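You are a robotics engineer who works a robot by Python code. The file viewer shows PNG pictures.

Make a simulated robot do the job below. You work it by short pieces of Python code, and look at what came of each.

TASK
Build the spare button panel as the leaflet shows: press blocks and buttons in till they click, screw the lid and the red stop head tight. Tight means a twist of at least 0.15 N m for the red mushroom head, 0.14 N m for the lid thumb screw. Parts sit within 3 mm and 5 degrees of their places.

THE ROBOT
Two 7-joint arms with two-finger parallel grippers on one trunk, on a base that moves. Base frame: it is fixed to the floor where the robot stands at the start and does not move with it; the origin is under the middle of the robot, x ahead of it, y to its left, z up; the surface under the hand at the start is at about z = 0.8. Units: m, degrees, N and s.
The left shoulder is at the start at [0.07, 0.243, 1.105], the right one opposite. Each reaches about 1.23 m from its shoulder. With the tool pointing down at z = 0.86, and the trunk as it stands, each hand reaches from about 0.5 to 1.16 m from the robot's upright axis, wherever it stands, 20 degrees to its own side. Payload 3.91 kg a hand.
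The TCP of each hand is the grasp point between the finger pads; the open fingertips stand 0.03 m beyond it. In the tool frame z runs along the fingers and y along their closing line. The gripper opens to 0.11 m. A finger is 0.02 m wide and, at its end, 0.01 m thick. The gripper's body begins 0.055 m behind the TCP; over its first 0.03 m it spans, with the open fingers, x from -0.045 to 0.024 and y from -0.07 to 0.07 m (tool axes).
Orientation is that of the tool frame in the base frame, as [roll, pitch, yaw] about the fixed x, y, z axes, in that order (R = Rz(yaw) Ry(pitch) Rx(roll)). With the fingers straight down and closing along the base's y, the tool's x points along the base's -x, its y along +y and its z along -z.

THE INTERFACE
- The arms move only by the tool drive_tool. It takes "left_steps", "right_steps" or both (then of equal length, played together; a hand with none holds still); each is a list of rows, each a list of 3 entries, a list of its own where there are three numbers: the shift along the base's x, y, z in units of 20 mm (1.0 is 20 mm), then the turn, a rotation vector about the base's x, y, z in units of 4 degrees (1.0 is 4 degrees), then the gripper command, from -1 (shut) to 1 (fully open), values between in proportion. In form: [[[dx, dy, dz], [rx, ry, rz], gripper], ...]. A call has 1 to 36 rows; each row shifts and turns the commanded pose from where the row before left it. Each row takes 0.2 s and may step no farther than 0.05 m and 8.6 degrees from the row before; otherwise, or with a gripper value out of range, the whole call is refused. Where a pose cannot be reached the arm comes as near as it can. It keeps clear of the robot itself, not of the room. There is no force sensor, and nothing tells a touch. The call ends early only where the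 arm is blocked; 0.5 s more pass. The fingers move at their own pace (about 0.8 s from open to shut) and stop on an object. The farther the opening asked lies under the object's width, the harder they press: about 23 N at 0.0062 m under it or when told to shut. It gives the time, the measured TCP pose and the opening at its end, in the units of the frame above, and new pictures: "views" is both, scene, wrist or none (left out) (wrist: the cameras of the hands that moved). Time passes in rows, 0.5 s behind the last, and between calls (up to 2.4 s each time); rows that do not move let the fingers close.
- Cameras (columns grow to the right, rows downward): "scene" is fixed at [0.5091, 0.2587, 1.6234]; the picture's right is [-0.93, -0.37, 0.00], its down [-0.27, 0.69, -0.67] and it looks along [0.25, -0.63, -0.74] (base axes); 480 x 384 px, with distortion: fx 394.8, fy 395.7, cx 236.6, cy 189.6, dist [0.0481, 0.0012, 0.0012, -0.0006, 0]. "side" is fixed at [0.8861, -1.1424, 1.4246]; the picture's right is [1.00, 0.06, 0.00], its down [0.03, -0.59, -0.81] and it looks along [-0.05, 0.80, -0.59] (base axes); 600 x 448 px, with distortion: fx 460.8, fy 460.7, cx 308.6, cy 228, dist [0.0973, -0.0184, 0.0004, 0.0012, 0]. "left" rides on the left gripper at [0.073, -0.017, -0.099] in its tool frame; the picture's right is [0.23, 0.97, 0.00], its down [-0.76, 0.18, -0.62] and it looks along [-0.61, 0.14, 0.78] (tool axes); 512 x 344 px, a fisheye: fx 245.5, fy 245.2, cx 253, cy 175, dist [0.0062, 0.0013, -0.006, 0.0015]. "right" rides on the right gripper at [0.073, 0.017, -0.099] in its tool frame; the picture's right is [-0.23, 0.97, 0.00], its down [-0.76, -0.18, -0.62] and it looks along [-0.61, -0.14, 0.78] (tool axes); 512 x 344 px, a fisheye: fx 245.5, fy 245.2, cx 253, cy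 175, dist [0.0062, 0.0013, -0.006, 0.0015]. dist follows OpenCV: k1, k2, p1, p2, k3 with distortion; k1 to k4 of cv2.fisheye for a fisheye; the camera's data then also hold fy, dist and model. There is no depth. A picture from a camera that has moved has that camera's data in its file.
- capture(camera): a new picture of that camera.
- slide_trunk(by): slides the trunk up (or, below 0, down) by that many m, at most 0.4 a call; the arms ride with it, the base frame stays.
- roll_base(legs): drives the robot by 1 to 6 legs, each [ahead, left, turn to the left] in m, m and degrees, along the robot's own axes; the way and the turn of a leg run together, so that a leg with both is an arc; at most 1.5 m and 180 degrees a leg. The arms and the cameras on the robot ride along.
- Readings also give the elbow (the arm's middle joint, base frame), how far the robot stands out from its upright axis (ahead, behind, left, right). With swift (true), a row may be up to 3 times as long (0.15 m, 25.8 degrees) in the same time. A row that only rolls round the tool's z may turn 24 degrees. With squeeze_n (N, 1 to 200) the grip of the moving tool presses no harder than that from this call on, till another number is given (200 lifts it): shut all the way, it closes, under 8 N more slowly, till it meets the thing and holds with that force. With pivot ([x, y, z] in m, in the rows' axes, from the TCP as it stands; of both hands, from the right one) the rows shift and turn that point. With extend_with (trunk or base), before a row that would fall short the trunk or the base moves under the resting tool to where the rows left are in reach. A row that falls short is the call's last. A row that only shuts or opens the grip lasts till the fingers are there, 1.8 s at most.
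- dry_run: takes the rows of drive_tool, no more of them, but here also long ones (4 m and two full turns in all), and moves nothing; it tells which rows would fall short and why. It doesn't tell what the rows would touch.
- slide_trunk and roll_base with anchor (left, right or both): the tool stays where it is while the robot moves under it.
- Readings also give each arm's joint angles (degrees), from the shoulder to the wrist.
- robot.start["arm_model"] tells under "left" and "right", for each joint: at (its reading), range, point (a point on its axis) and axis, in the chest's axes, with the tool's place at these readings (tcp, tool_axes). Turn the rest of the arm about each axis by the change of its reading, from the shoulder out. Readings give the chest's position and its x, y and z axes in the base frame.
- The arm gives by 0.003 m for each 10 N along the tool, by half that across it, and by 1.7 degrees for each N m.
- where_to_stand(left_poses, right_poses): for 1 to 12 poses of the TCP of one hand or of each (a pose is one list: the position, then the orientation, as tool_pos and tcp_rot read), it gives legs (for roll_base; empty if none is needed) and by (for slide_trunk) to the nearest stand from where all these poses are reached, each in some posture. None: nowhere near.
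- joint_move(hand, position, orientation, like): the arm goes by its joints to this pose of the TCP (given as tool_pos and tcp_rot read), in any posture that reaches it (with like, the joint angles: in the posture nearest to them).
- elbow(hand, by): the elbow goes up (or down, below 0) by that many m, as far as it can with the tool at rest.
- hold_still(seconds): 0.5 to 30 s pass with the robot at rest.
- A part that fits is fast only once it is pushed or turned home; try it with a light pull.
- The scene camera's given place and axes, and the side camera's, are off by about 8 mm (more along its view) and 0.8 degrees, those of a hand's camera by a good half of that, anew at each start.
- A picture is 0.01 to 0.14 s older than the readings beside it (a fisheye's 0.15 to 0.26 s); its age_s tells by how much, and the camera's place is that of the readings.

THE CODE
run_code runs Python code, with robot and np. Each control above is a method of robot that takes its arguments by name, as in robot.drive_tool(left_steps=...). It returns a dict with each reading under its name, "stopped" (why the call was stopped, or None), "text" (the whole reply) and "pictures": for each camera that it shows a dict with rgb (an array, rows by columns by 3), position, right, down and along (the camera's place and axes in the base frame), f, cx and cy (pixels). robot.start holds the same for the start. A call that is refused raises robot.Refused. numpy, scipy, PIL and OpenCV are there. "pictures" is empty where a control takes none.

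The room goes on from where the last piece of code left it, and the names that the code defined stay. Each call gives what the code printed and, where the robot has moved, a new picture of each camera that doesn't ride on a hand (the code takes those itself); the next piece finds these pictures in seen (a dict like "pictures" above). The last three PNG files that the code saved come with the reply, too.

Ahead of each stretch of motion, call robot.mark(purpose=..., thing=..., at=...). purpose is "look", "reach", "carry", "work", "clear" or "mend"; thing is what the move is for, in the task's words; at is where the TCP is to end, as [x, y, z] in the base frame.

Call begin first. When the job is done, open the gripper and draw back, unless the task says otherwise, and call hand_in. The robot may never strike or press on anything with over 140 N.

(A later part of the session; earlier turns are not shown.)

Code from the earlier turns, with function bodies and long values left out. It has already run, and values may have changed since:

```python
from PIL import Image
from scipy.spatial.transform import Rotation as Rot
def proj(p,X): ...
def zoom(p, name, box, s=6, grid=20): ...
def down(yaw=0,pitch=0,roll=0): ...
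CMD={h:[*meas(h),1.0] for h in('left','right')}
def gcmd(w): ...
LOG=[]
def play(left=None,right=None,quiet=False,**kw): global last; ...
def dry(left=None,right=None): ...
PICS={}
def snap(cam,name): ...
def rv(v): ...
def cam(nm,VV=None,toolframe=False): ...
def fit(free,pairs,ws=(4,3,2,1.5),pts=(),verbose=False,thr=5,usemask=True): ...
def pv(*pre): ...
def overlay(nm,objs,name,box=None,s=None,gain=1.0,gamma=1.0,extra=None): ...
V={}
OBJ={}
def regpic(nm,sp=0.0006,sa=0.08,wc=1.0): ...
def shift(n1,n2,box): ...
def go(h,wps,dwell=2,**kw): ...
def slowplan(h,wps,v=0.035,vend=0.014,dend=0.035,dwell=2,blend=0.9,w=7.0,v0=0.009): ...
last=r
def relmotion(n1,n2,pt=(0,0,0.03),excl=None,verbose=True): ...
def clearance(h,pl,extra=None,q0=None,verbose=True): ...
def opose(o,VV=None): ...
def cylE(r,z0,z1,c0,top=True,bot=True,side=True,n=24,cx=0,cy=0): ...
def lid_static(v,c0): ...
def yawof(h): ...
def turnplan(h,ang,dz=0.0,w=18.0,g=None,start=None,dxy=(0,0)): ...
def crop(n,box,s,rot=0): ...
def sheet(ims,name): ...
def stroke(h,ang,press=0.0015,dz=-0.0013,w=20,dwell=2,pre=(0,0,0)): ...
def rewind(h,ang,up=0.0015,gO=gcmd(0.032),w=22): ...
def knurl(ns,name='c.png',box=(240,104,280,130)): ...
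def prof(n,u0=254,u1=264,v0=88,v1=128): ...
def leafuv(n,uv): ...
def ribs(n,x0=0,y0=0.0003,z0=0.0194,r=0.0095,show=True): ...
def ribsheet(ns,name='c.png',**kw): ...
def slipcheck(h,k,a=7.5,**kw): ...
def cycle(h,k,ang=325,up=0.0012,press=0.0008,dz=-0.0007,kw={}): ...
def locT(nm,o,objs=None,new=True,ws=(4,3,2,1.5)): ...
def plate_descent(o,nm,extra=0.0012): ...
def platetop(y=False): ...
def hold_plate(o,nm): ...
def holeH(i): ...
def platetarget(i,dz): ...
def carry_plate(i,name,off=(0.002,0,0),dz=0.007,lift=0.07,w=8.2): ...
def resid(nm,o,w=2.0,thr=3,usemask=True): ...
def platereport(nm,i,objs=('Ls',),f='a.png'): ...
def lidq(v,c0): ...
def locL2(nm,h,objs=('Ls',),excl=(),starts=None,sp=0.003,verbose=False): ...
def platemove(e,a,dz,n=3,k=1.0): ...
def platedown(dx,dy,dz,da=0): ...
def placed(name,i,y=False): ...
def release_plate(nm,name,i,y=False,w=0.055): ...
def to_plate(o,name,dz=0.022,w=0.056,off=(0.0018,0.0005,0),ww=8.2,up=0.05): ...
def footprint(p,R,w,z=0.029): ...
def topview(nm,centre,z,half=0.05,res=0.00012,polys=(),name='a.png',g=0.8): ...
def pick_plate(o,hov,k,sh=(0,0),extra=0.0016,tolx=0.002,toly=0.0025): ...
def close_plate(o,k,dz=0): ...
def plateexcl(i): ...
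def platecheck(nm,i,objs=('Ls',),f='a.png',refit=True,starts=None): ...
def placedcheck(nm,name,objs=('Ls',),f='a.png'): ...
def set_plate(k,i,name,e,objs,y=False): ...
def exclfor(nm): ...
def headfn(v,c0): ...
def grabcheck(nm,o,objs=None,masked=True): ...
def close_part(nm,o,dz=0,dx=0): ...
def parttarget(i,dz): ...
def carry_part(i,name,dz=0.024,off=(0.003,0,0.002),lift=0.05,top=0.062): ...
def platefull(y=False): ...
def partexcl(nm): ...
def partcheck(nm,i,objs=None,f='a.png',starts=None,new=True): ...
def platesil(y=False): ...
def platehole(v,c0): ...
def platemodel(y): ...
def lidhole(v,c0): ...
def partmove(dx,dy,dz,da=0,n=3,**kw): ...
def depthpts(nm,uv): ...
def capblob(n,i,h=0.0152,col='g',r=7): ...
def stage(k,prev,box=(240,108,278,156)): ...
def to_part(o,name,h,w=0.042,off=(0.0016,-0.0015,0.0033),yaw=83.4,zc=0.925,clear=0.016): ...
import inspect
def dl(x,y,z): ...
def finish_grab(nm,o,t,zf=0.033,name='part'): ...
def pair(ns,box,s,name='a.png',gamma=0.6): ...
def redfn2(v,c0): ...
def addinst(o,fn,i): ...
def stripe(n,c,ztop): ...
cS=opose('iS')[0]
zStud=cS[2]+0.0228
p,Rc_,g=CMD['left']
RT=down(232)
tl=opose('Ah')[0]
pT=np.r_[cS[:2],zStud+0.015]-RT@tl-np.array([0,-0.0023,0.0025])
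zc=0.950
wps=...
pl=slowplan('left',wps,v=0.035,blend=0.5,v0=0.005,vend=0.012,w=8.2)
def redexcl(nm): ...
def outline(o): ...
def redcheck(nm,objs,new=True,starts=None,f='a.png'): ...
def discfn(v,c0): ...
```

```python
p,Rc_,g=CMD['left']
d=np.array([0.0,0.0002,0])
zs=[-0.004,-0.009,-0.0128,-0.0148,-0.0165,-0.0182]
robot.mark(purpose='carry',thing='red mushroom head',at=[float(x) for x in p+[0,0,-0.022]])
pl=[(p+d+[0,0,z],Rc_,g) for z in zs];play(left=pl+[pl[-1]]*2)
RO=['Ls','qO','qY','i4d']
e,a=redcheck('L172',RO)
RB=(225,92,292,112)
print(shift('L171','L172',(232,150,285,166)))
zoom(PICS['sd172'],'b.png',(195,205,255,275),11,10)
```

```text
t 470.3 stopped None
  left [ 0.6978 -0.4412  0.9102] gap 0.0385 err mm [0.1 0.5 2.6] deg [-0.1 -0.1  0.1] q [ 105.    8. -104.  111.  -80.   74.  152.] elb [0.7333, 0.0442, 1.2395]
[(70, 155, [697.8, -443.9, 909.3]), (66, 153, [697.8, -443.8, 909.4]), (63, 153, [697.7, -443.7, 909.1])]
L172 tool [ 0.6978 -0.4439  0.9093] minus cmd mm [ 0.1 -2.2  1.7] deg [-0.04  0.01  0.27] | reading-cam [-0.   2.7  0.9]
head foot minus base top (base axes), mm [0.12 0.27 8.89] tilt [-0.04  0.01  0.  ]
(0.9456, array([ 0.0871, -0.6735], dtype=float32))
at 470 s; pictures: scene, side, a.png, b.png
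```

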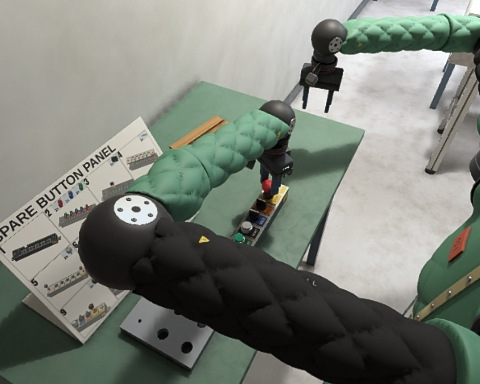

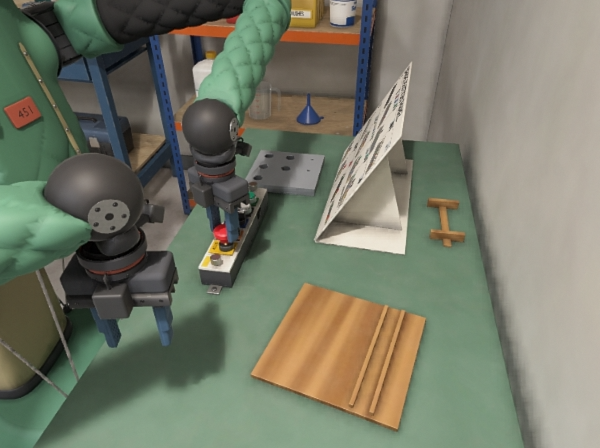

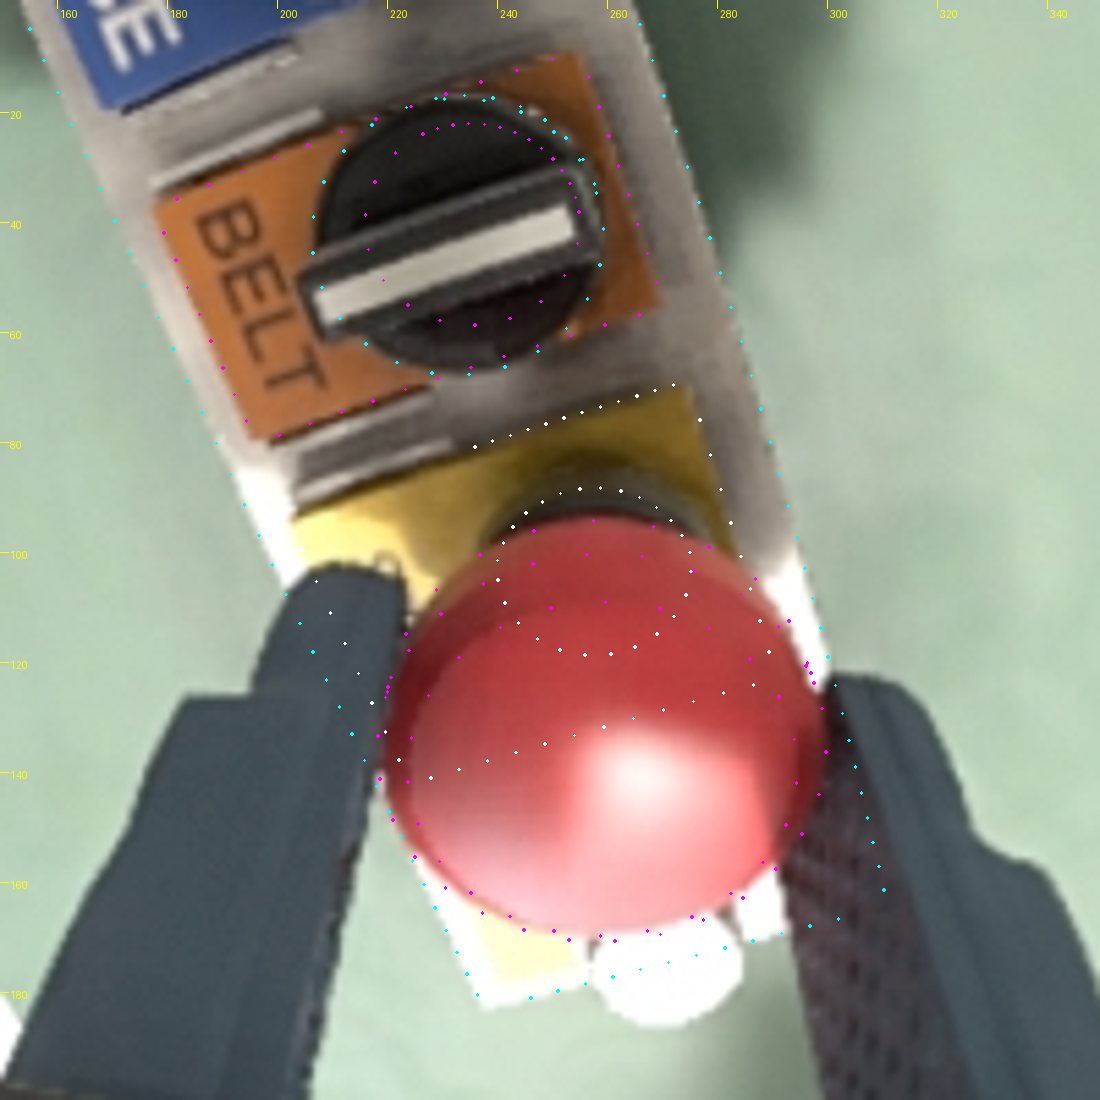

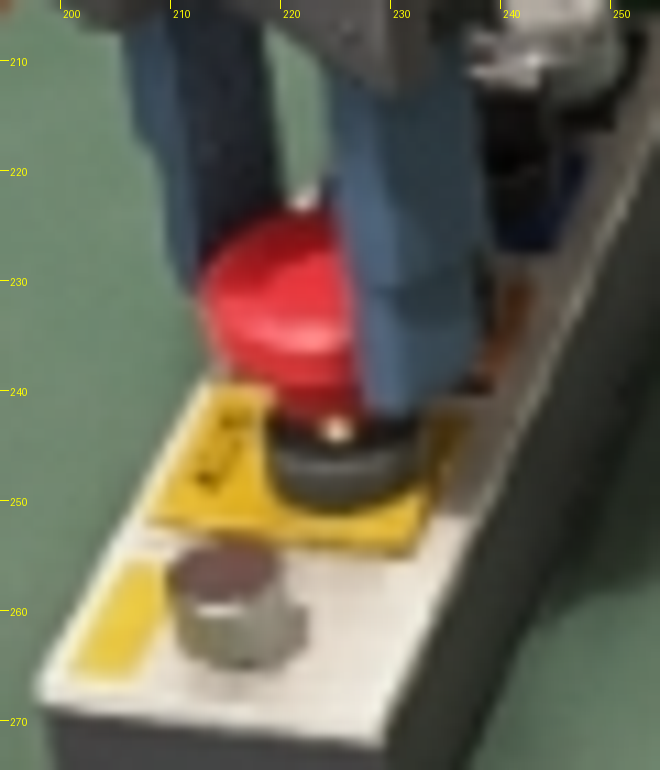

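```python
p,Rc_,g=CMD['left']
go('left',[(p+[-0.0001,-0.0002,-0.0058],None,None)],n=4)
e,a=redcheck('L173',RO)
print(shift('L172','L173',(232,105,285,160)))
zoom(PICS['sd173'],'b.png',(195,205,255,275),11,10)
print(' wrist',shift('sd172','sd173',(190,125,240,200)))
```

```text
t 471.6 stopped None
  left [ 0.6978 -0.4413  0.9099] gap 0.0385 err mm [0.2 0.6 8.1] deg [ 0.  -0.1  0.1] q [ 105.    8. -104.  111.  -80.   74.  152.] elb [0.734, 0.0425, 1.2386]
[(55, 147, [698.1, -442.5, 910.7]), (51, 145, [697.6, -441.4, 908.9]), (50, 151, [697.9, -443.5, 910.2])]
L173 tool [ 0.6981 -0.4425  0.9107] minus cmd mm [ 0.5 -0.6  8.9] deg [-0.03 -0.05  0.18] | reading-cam [-0.3  1.2 -0.8]
head foot minus base top (base axes), mm [ 0.43  1.65 10.25] tilt [-0.03 -0.05  0.  ]
(0.9927, array([-0.2521,  0.1899], dtype=float32))
 wrist (0.9914, array([-0.1448,  0.2073], dtype=float32))
at 472 s; pictures: scene, side, a.png, b.png
```

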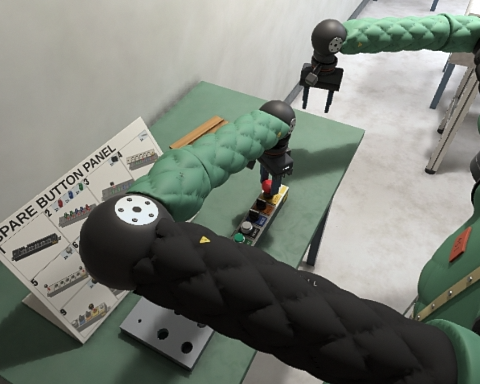

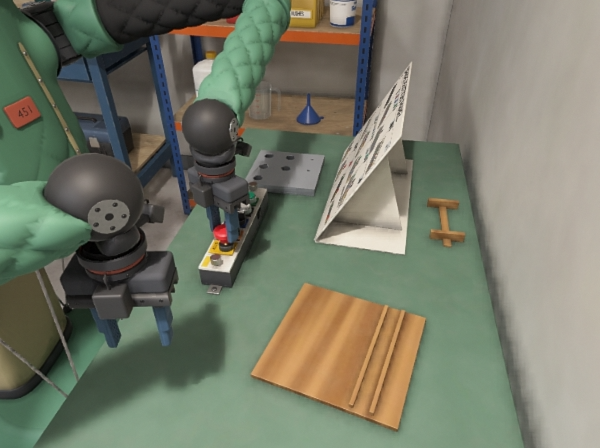

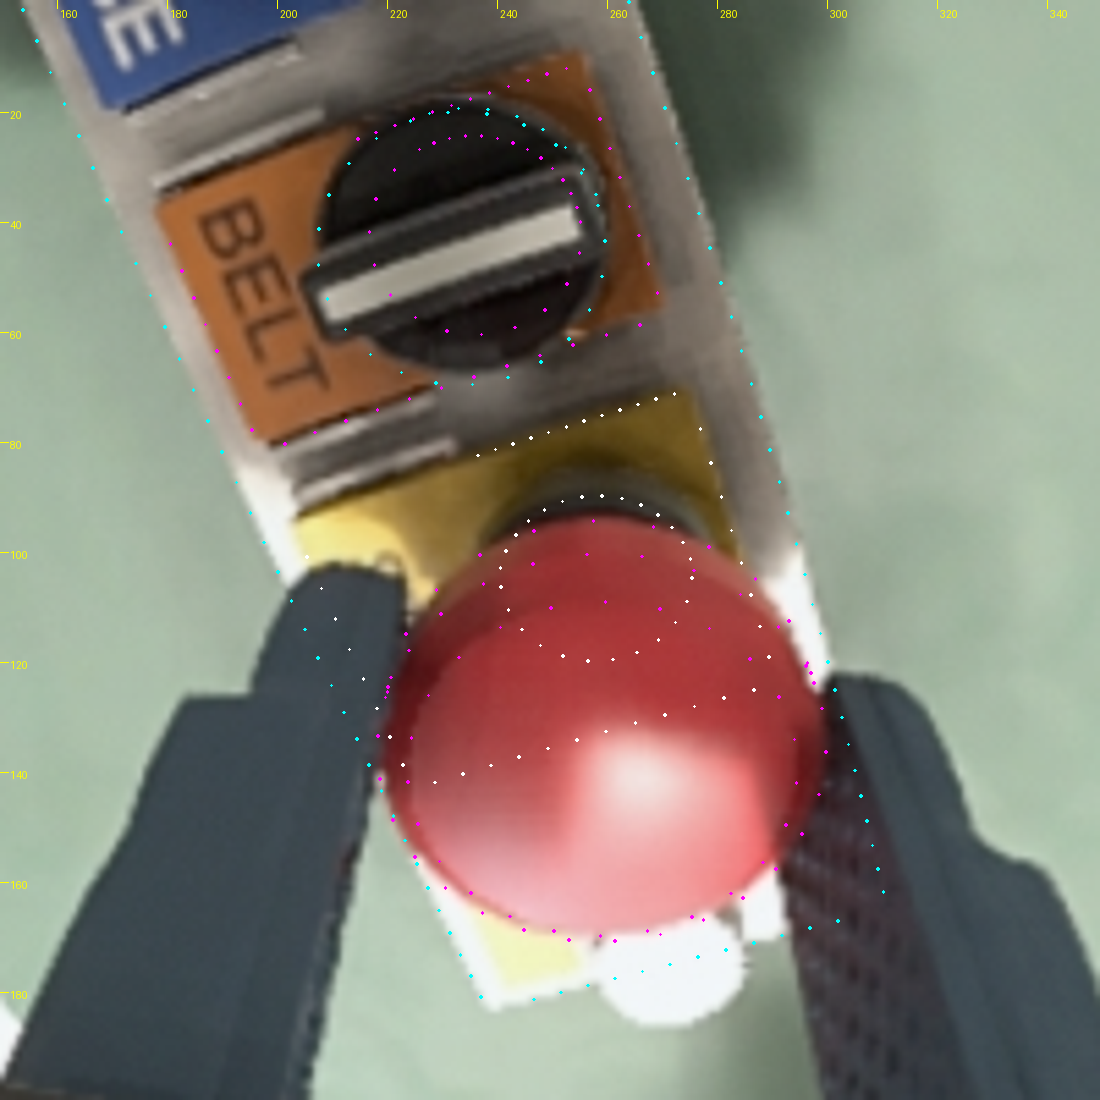

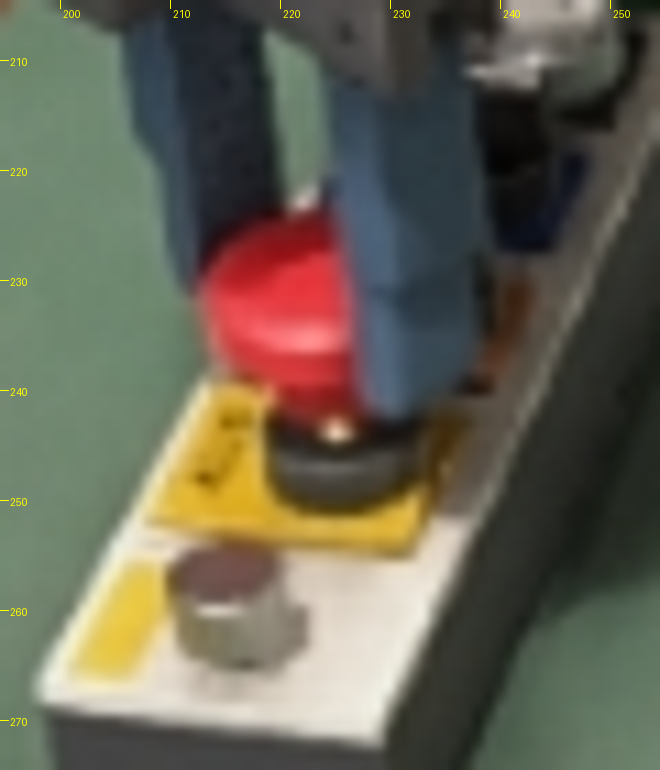

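```python
p,Rc_,g=CMD['left'];print(p,yawof('left'))
p1=np.r_[p[:2],0.9050]
robot.mark(purpose='work',thing='red mushroom head',at=[float(p[0]),float(p[1]),0.9075])
s0=(p1,Rc_@rv([0,0,6]),-1)
pl=[s0]+turnplan('left',-304,dz=-0.0015,w=20,start=s0)
print(len(pl),np.degrees(np.arctan2(-pl[-1][1][1,0],-pl[-1][1][0,0])),np.degrees(np.arctan2(-pl[0][1][1,0],-pl[0][1][0,0])))
dry(left=pl)
```

```text
[ 0.6976 -0.4419  0.9018] -127.99999999999997
18 -78.00000000000001 -133.99999999999997
every row is in reach
at 472 s; pictures: scene, side
```

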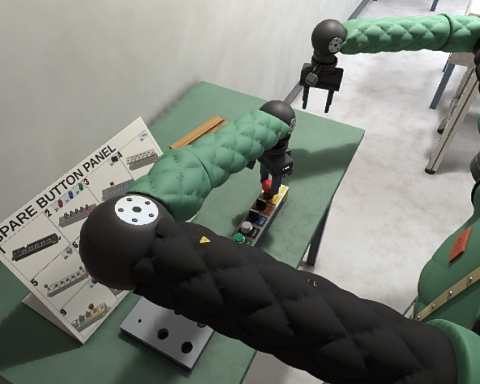

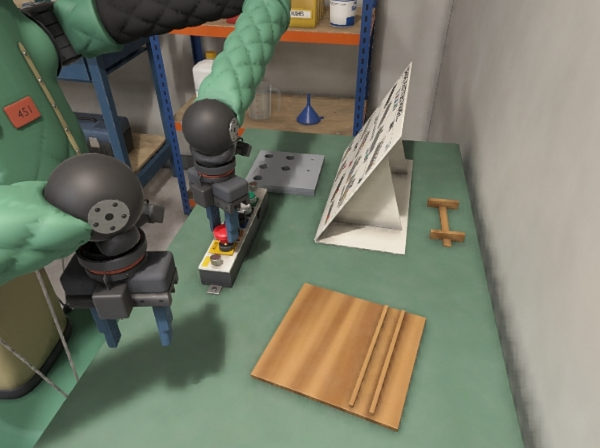

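```python
play(left=pl+[pl[-1]]*2,squeeze_n=16)
RO2=['Ls','qO','qY','i4d','hdR']
e,a=redcheck('L174',RO2)
zoom(PICS['sd174'],'b.png',(195,205,255,275),11,10)
def redblob(n,box=(208,215,242,248)):
    a=PICS[n]['rgb'].astype(float)[box[1]:box[3],box[0]:box[2]];w=np.clip((a[...,0]-a[...,1])/(a[...,0]+10)-0.25,0,0.25)*(np.abs(a[...,1]-a[...,2])<0.22*a[...,0])
    yy,xx=np.mgrid[box[1]:box[3],box[0]:box[2]];return np.round([(w*xx).sum()/w.sum(),(w*yy).sum()/w.sum(),w.sum()*4],2)
print([redblob(n) for n in ['sd171','sd172','sd173','sd174']])
```

```text
t 475.7 stopped None
  left [ 0.6976 -0.4419  0.9088] gap 0.0383 err mm [ 0.  -0.   5.3] deg [-0.   0.2  0.4] q [  95.   10.  -95.  111.  -87.   84. -157.] elb [0.7467, 0.0579, 1.1484]
[(70, 160, [697.7, -444.1, 908.0]), (70, 160, [697.7, -444.1, 908.0]), (70, 160, [697.7, -444.0, 907.9])]
L174 tool [ 0.6977 -0.4441  0.908 ] minus cmd mm [ 0.1 -2.2  4.5] deg [-0.09  0.15  0.69] | reading-cam [-0.1  2.2  0.8]
head foot minus base top (base axes), mm [-0.28  0.24  7.56] tilt [-0.09  0.15 -0.  ]
[array([219.63, 225.95, 236.3 ]), array([220.68, 233.01, 228.62]), array([220.64, 233.09, 225.55]), array([224.68, 233.76, 358.1 ])]
at 476 s; pictures: scene, side, a.png, b.png
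```

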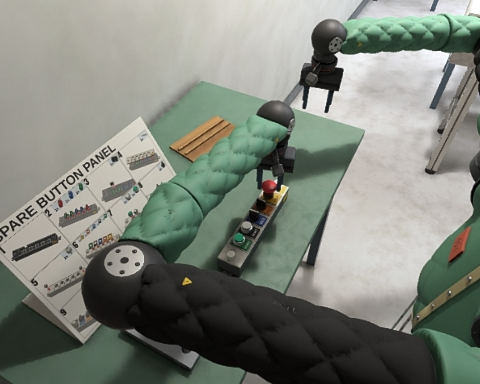

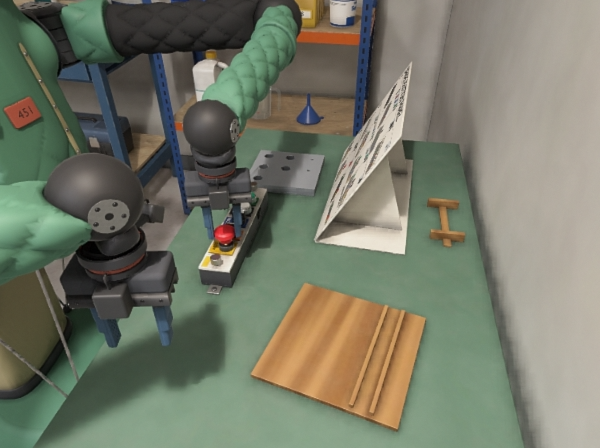

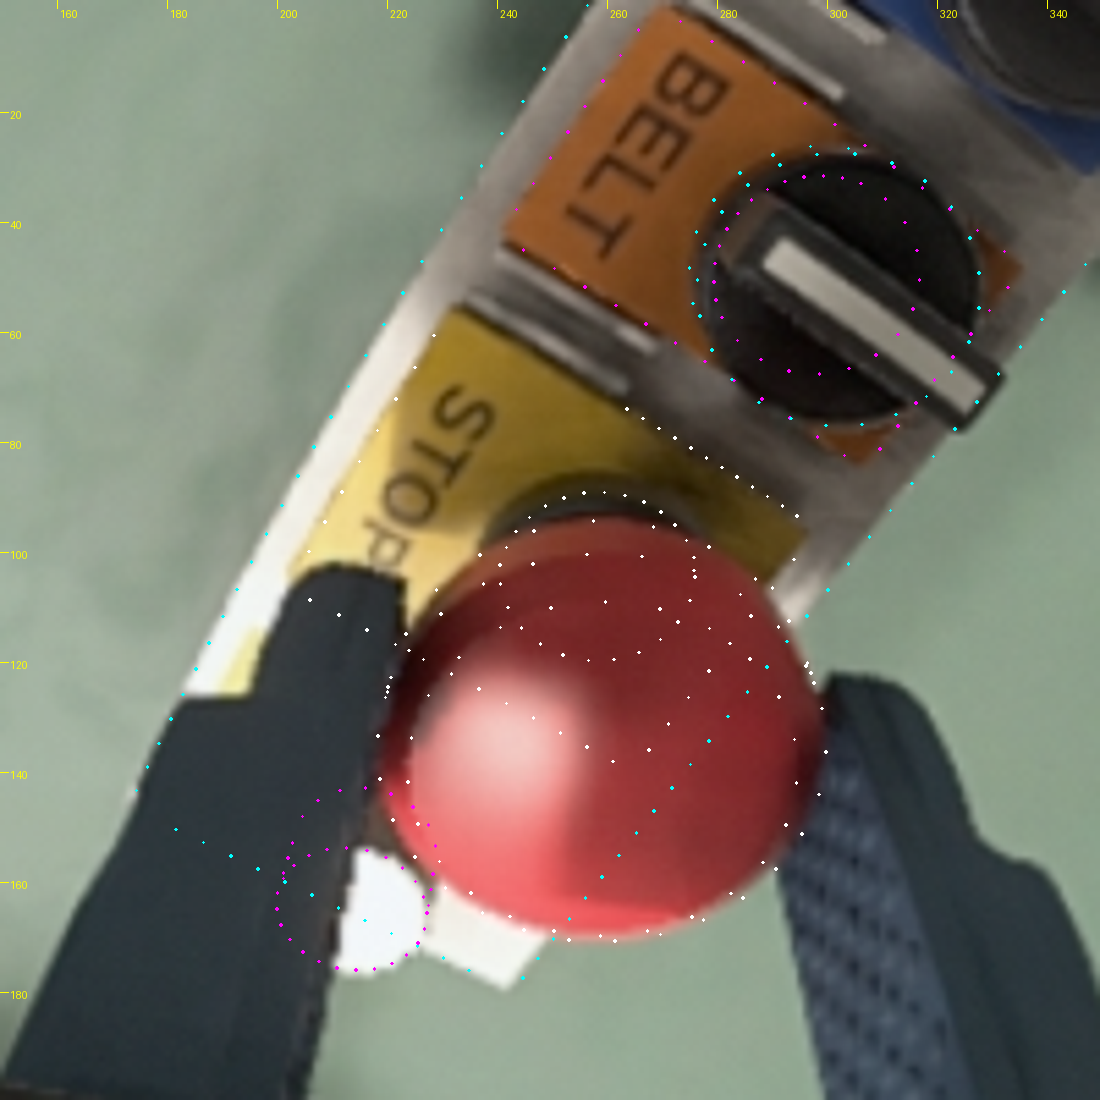

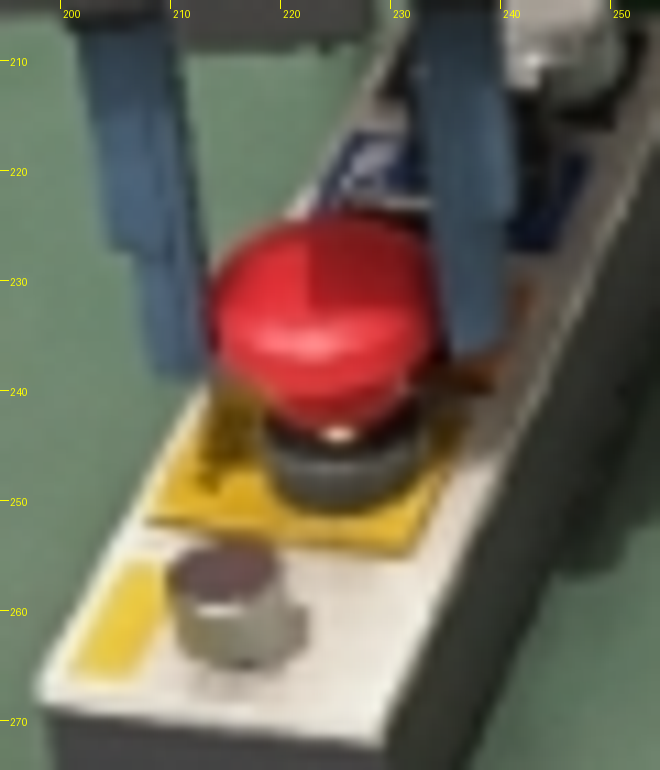

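```python
gR=gcmd(0.050)
def release(nm,prev,up):
    p,Rc_,g=CMD['left'];play(left=[(p+[0,0,up*0.7],Rc_,-1),(p+[0,0,up],Rc_,gR)])
    snap('left',nm);regpic(nm);snap('side','sd'+nm[1:]);snap('scene','sc'+nm[1:])
    x=relmotion(prev,nm,excl=[(170,85,330,200)])
    print('blob',redblob('sd'+prev[1:]),redblob('sd'+nm[1:]));return x
x=release('L175','L174',0.0023)
zoom(PICS['sd175'],'b.png',(195,205,255,275),11,10)
```

```text
t 476.6 stopped None
  left [ 0.6968 -0.4424  0.9084] gap 0.0494 err mm [-0.8 -0.5  2.6] deg [0.1 0.  0.4] q [  95.   10.  -95.  111.  -87.   84. -157.] elb [0.7481, 0.0606, 1.151]
rel L174 L175 mm [-0.55  0.99 -0.3 ] deg [-0.02  0.17 -0.7 ] n 36 med 0.186
blob [224.68 233.76 358.1 ] [225.3  233.46 376.99]
at 477 s; pictures: scene, side, b.png
```

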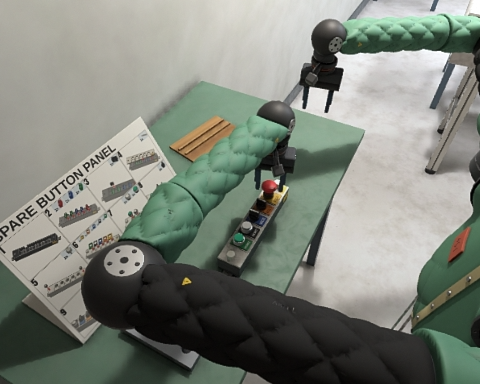

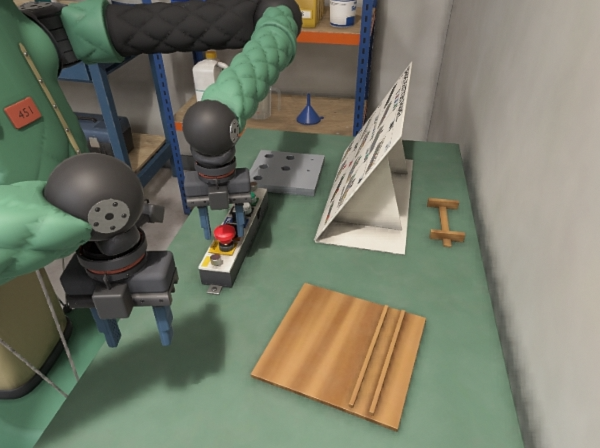

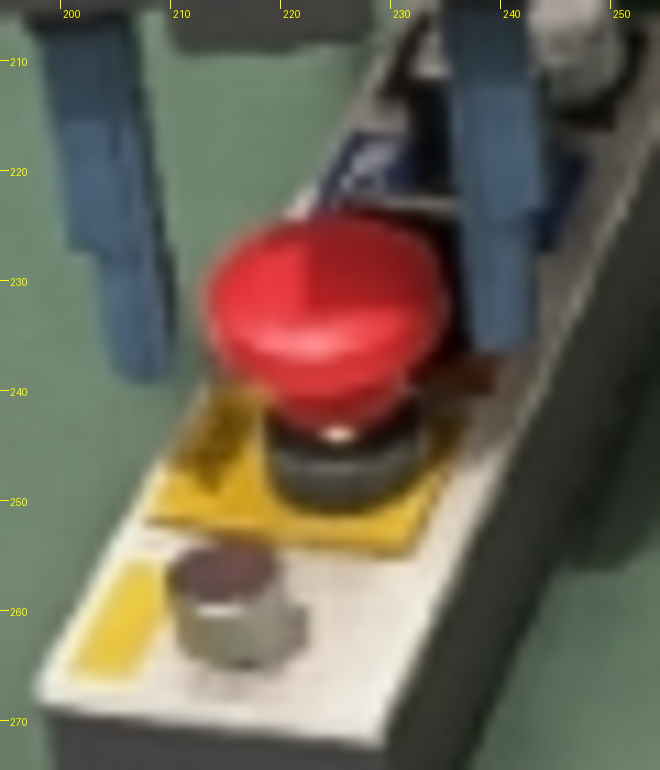

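```python
e,a=redcheck('L175',RO2,new=False)
print([ (round(l['time'],1) if 'time' in l else None, np.round(l['left_tcp_rot'],2).tolist()) for l in LOG[-6:]] if 'left_tcp_rot' in LOG[-1] else LOG[-1].keys())
pair(['L174','L175'],(150,0,400,200),3,'b.png',gamma=0.6)
im=Image.fromarray(PICS['L169']['rgb'].astype(np.uint8)).crop((0,0,260,130)).resize((1300,650),Image.BICUBIC);im.save('c.png')
```

```text
[(67, 162, [697.3, -443.4, 906.7]), (67, 162, [697.3, -443.4, 906.7]), (66, 162, [697.3, -443.4, 906.7])]
L175 tool [ 0.6973 -0.4434  0.9067] minus cmd mm [-0.3 -1.5  0.9] deg [0.15 0.08 0.39] | reading-cam [-0.5  1.   1.7]
head foot minus base top (base axes), mm [-0.59  1.03  6.29] tilt [0.15 0.08 0.  ]
[(None, [-179.9, 0.2, -49.8]), (None, [-180.0, 0.1, 52.2]), (None, [179.9, 0.0, 52.1]), (None, [179.9, -0.1, 52.1]), (None, [-179.8, 0.0, 102.4]), (None, [-180.0, -0.1, 102.4])]
at 477 s; pictures: a.png, b.png, c.png
```

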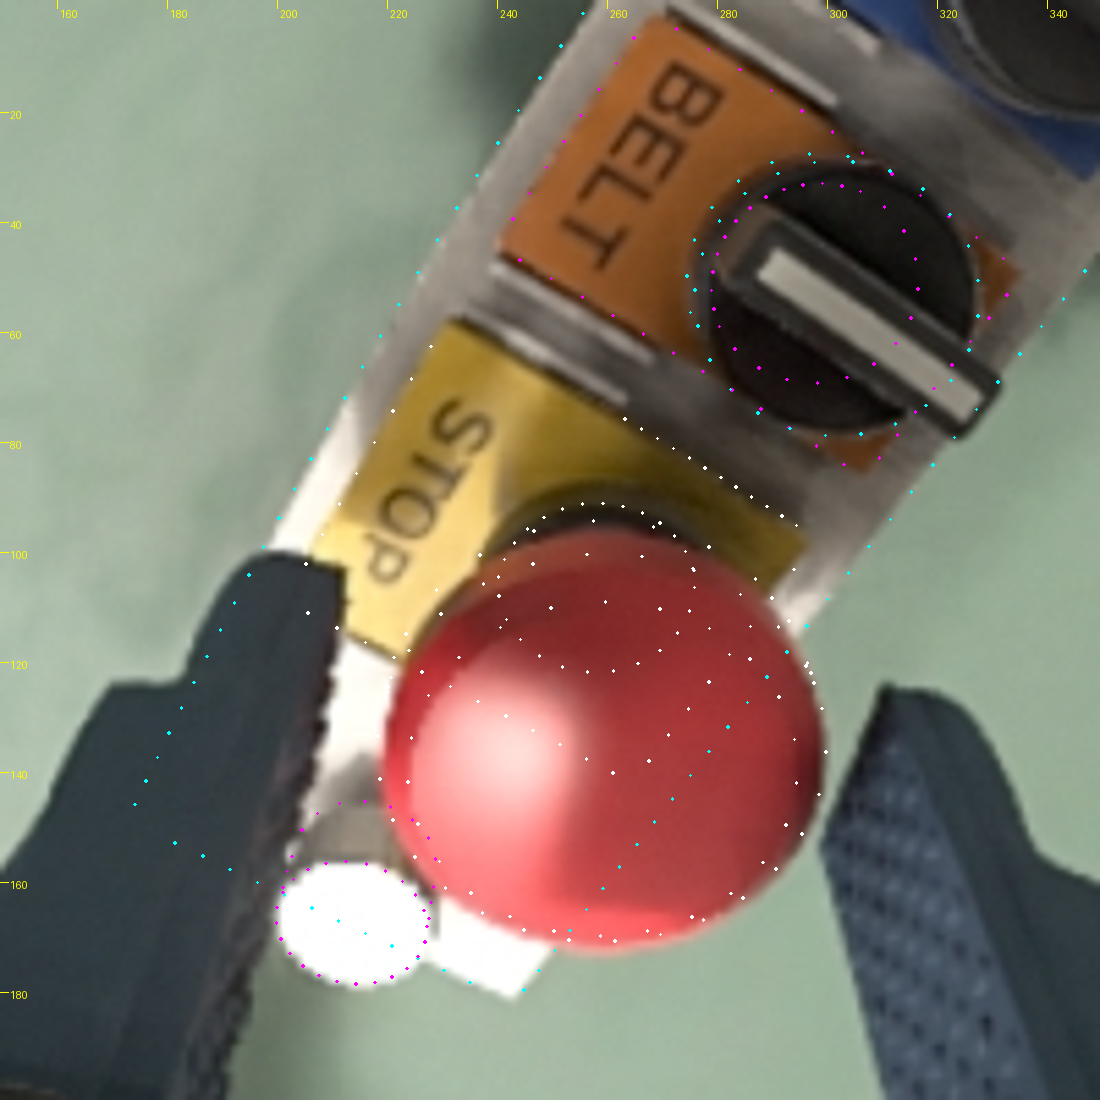

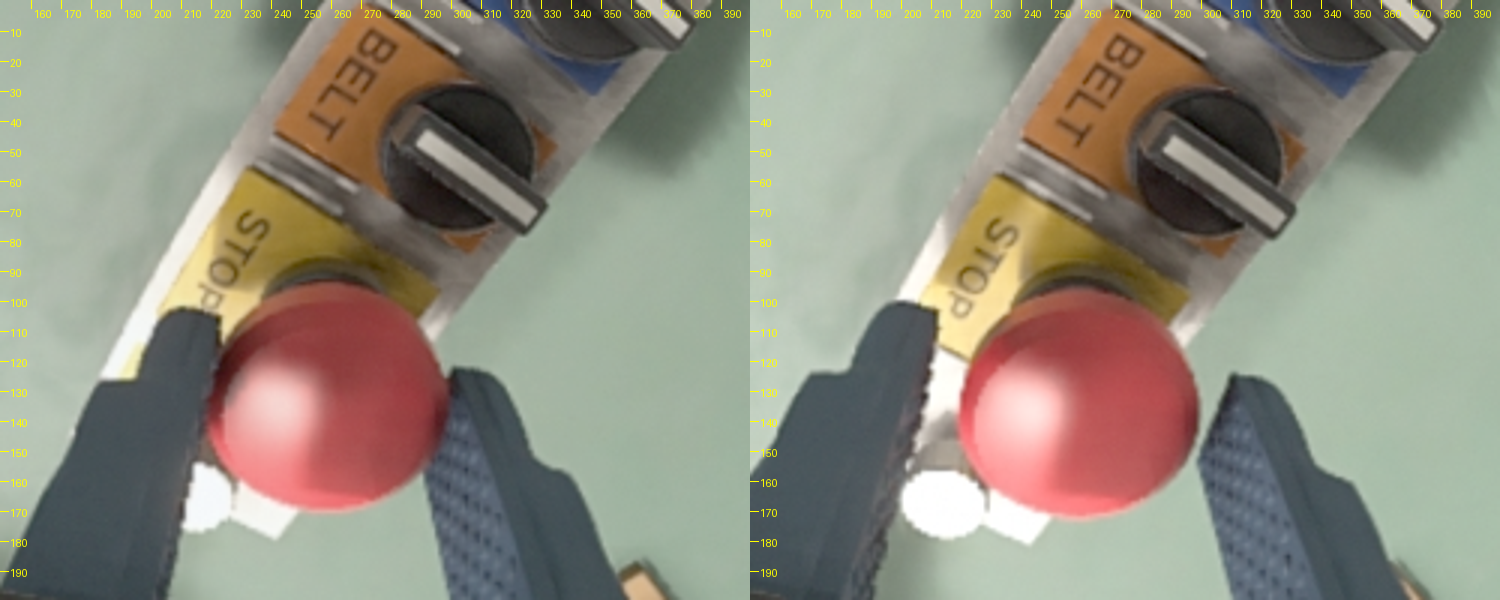

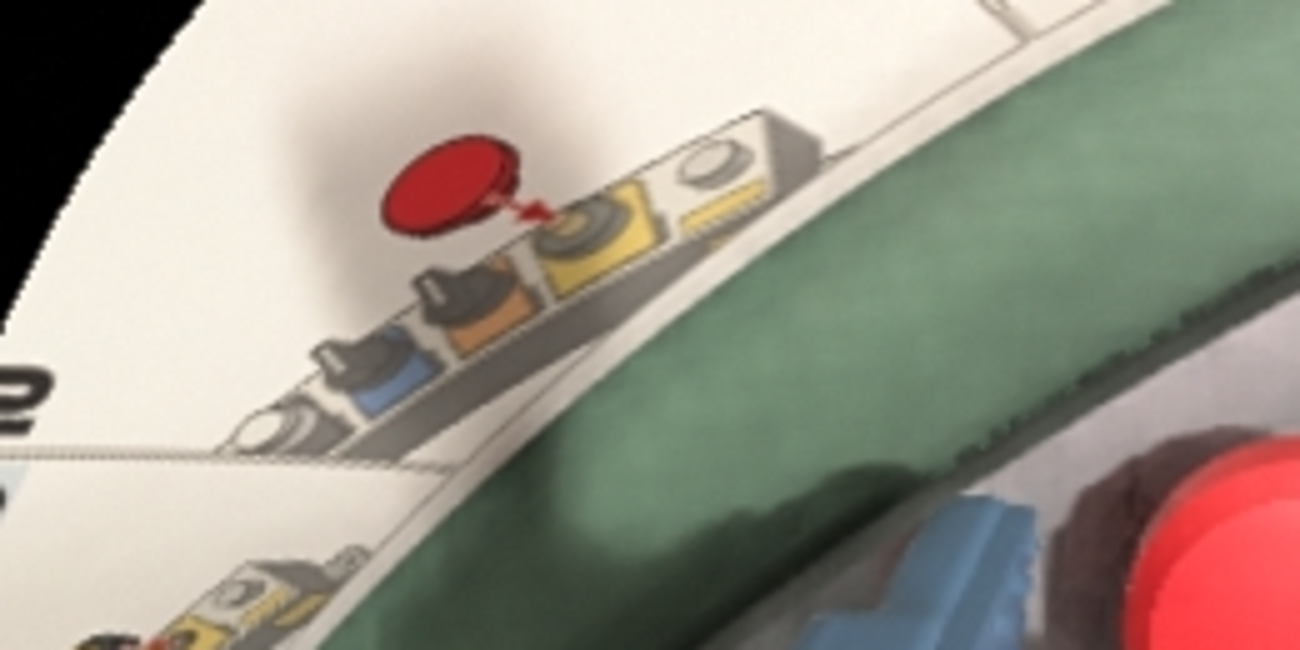

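```python
def cycle(zc,ang=312,press=0.0013,dz=-0.0012,dxy=(0,0),sq=16):
    p,Rc_,g=CMD['left']
    robot.mark(purpose='work',thing='red mushroom head',at=[float(p[0]),float(p[1]),float(zc+0.0022+dz)])
    pl=turnplan('left',ang,dz=zc-p[2],w=22,dxy=dxy);pl+=[pl[-1]]
    p1,R1,_=pl[-1];pl+=[(p1,R1,-1)]*3
    tp=turnplan('left',-ang,0,w=20,start=(p1,R1,-1));n=len(tp)
    pl+=[(p1+[0,0,dz*(i+1)/n-press*min(1,(i+1)/3)],x[1],-1) for i,x in enumerate(tp)]
    pl+=[pl[-1]]*2
    k=len(turnplan('left',ang,w=22))+1
    play(left=pl[:k],quiet=True);r0=dict(last)
    play(left=pl[k:],squeeze_n=sq);return r0
r0=cycle(0.9058)
print('before grip',r0['left_tool_pos'] if 'left_tool_pos' in r0 else [k for k in r0])
e,a=redcheck('L176',RO2)
print(redblob('sd174'),redblob('sd176'),shift('sd174','sd176',(216,226,232,241)))
zoom(PICS['sd176'],'b.png',(195,205,255,275),11,10)
```

```text
t 485.6 stopped None
  left [ 0.6974 -0.4427  0.9078] gap 0.0385 err mm [-0.2 -0.8  4.5] deg [ 0.1 -0.3 -0.1] q [  95.   10.  -95.  111.  -88.   84. -157.] elb [0.7486, 0.057, 1.1507]
before grip [0.698, -0.4424, 0.9066]
[(69, 162, [697.2, -443.8, 905.9]), (68, 161, [697.2, -443.9, 905.8]), (68, 160, [697.2, -443.8, 905.9])]
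L176 tool [ 0.6972 -0.4438  0.9059] minus cmd mm [-0.4 -1.9  2.6] deg [-0.02 -0.27  0.25] | reading-cam [0.2 1.1 1.9]
head foot minus base top (base axes), mm [-0.42  0.56  5.49] tilt [-0.02 -0.27  0.  ]
[224.68 233.76 358.1 ] [224.54 234.25 367.44] (0.9314, array([-0.0882,  0.4156], dtype=float32))
at 486 s; pictures: scene, side, a.png, b.png
```

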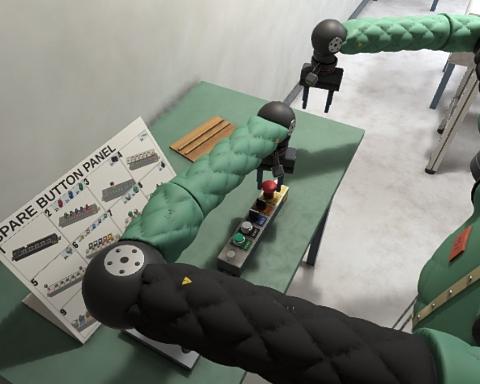

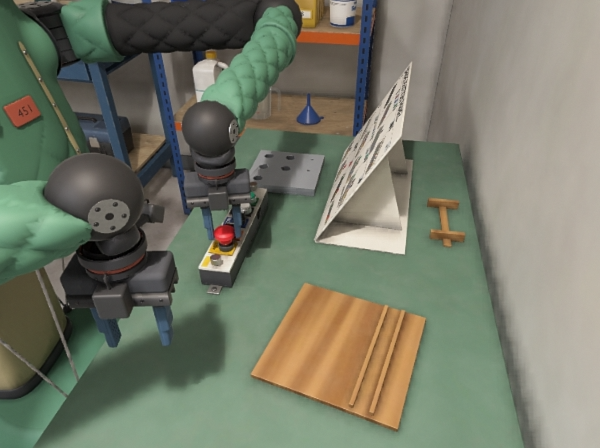

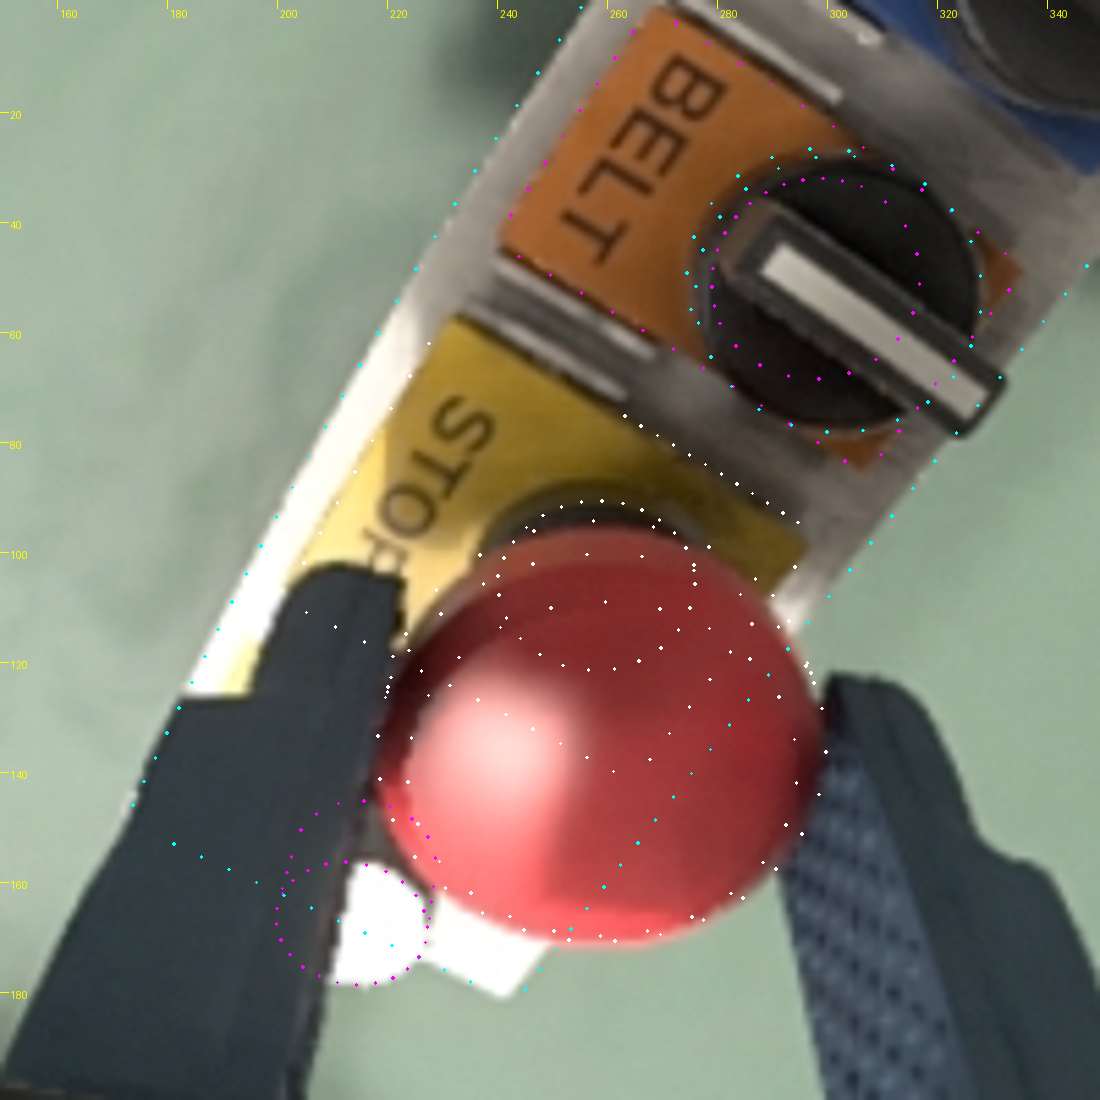

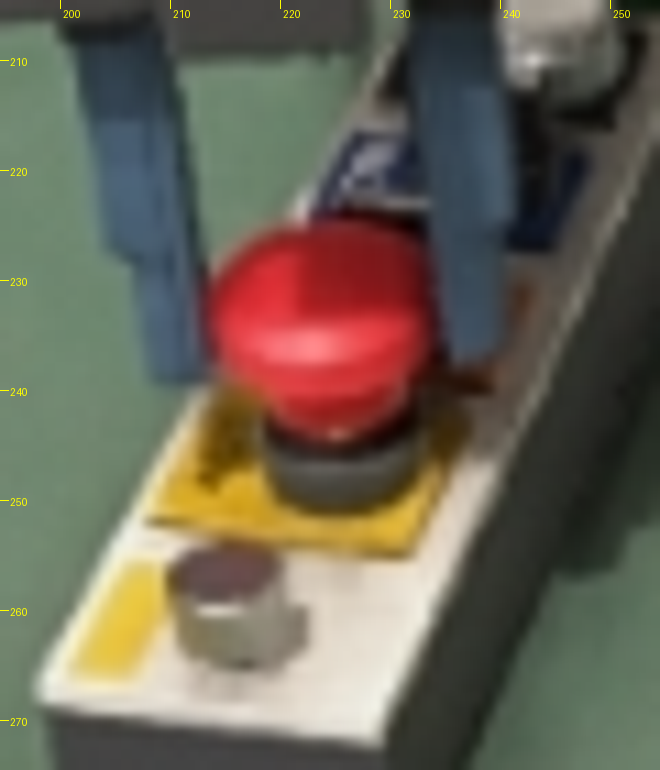

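```python
def cycle2(zc,ang=312,press=0.0013,dz=-0.0013,dxy=(0,0),sq=16):
    p,Rc_,g=CMD['left']
    robot.mark(purpose='work',thing='red mushroom head',at=[float(p[0]),float(p[1]),float(zc+0.0022+dz)])
    p0=np.r_[p[:2]+dxy,zc]
    pl=[(p0,Rc_,gR),(p0,Rc_,gR)] if g<-0.9 else []
    pl+=turnplan('left',ang,w=22,start=(p0,Rc_,gR));pl+=[pl[-1]]
    p1,R1,_=pl[-1];k=len(pl);pl+=[(p1,R1,-1)]*2
    tp=turnplan('left',-ang,0,w=20,start=(p1,R1,-1));n=len(tp)
    pl+=[(p1+[0,0,dz*(i+1)/n-press*min(1,(i+1)/3)],x[1],-1) for i,x in enumerate(tp)]
    pl+=[pl[-1]]
    play(left=pl[:k],quiet=True)
    if last['stopped']: return
    play(left=pl[k:],squeeze_n=sq)
def after(k,prev):
    e,a=redcheck('L%d'%k,RO2)
    print('blob',redblob('sd%d'%prev),redblob('sd%d'%k),shift('sd%d'%prev,'sd%d'%k,(216,226,232,241)))
    zoom(PICS['sd%d'%k],'b.png',(195,205,255,275),9,10)
cycle2(0.9046,dxy=(0,-0.0003))
after(177,176)
```

```text
t 494.4 stopped None
  left [ 0.6979 -0.4433  0.9049] gap 0.0388 err mm [ 0.3 -1.1  2.9] deg [-0.2  0.1  0.3] q [  95.   10.  -95.  111.  -87.   84. -157.] elb [0.7459, 0.0591, 1.1489]
[(45, 143, [698.7, -444.1, 902.7]), (43, 142, [697.4, -444.1, 903.0]), (39, 141, [698.0, -444.4, 902.2])]
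L177 tool [ 0.6987 -0.4441  0.9027] minus cmd mm [ 1.1 -1.9  0.7] deg [-0.2   0.07  0.25] | reading-cam [-0.8  0.8  2.2]
head foot minus base top (base axes), mm [0.8  0.12 2.32] tilt [-0.2   0.07  0.  ]
blob [224.54 234.25 367.44] [224.54 234.35 363.72] (0.996, array([0.3826, 0.049 ], dtype=float32))
at 494 s; pictures: scene, side, a.png, b.png
```

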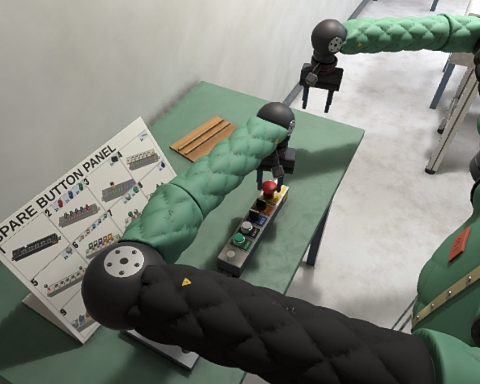

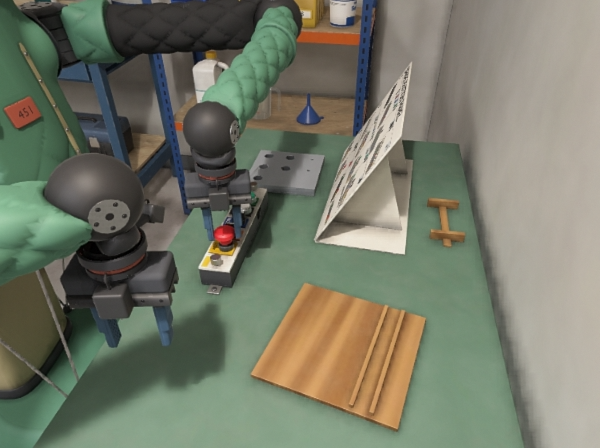

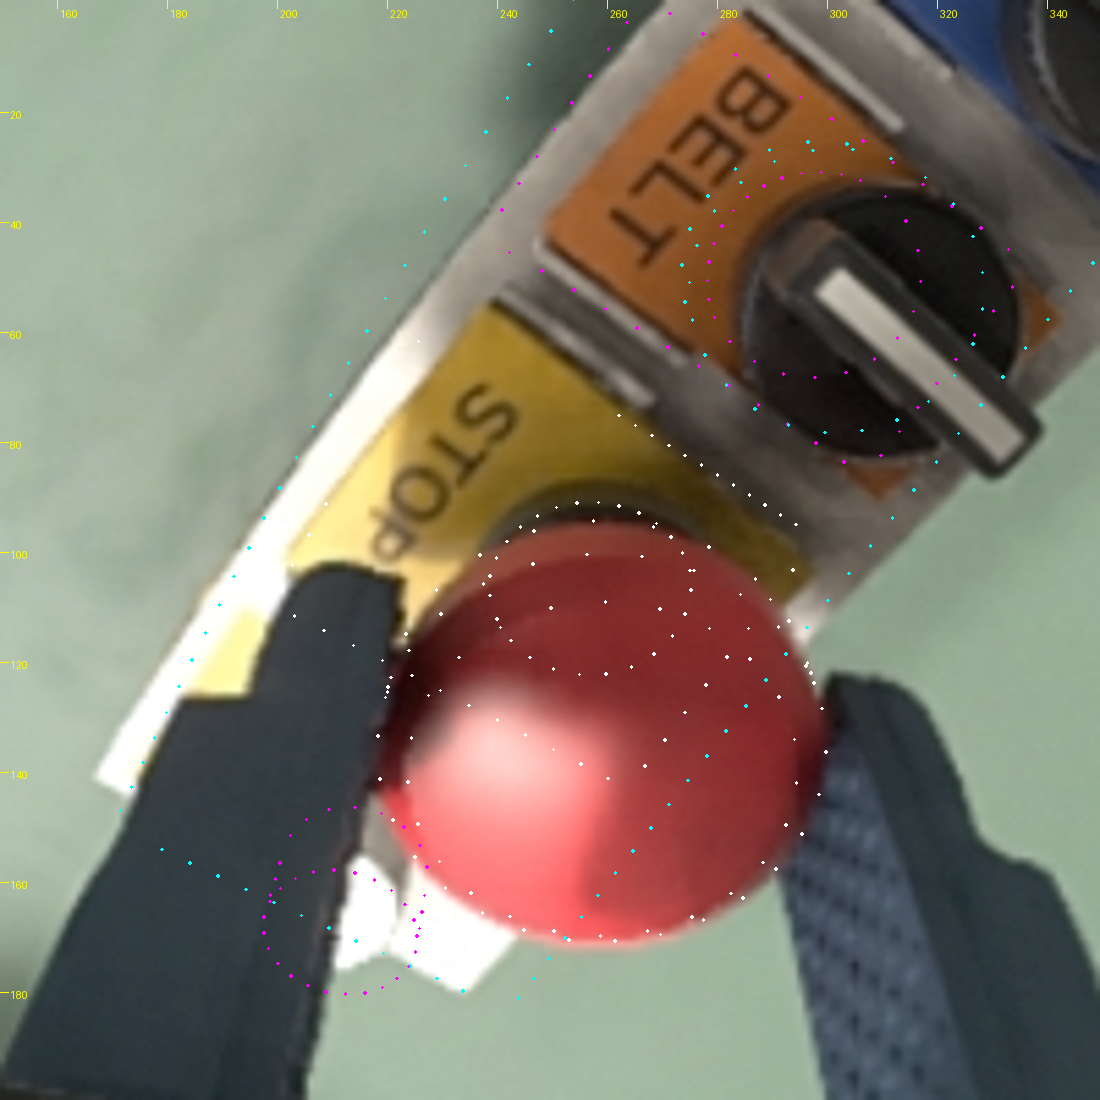

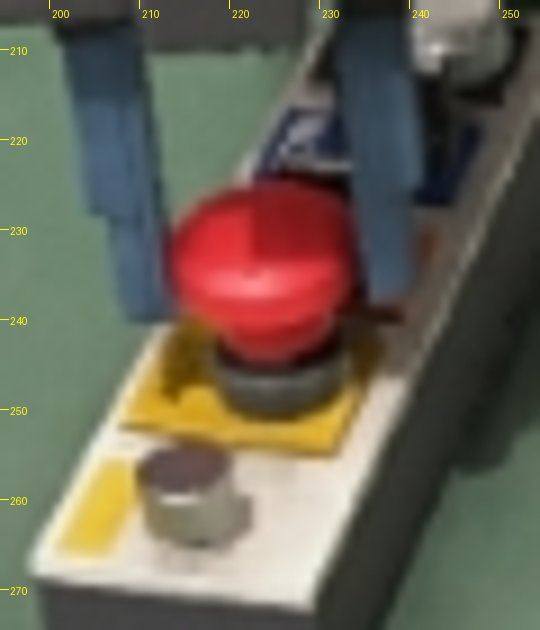

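```python
e,a=redcheck('L178',RO2)
print(PICS['L177'].get('age_s'),PICS['L178'].get('age_s'))
print('blob',[redblob('sd%d'%k) for k in (174,176,177,178)],shift('sd176','sd178',(216,226,232,241)))
print('housing side shift',shift('sd168','sd178',(196,250,240,296)), shift('sd168','sd178',(244,180,272,215)))
pair(['L176','L178'],(180,60,340,200),4.5,'b.png',gamma=0.6)
```

```text
[(45, 142, [698.1, -444.3, 902.7]), (43, 144, [698.1, -444.4, 902.6]), (40, 142, [698.7, -444.2, 903.0])]
L178 tool [ 0.6981 -0.4443  0.9027] minus cmd mm [ 0.6 -2.1  0.7] deg [-0.21  0.09  0.34] | reading-cam [-0.2  1.   2.2]
head foot minus base top (base axes), mm [ 0.24 -0.12  2.29] tilt [-0.21  0.09  0.  ]
0.242 0.242
blob [array([224.68, 233.76, 358.1 ]), array([224.54, 234.25, 367.44]), array([224.54, 234.35, 363.72]), array([224.52, 234.41, 367.21])] (0.9941, array([0.3524, 0.0325], dtype=float32))
housing side shift (0.9548, array([ 0.1788, -0.0376], dtype=float32)) (0.7539, array([ 0.889 , -0.9171], dtype=float32))
at 494 s; pictures: a.png, b.png
```

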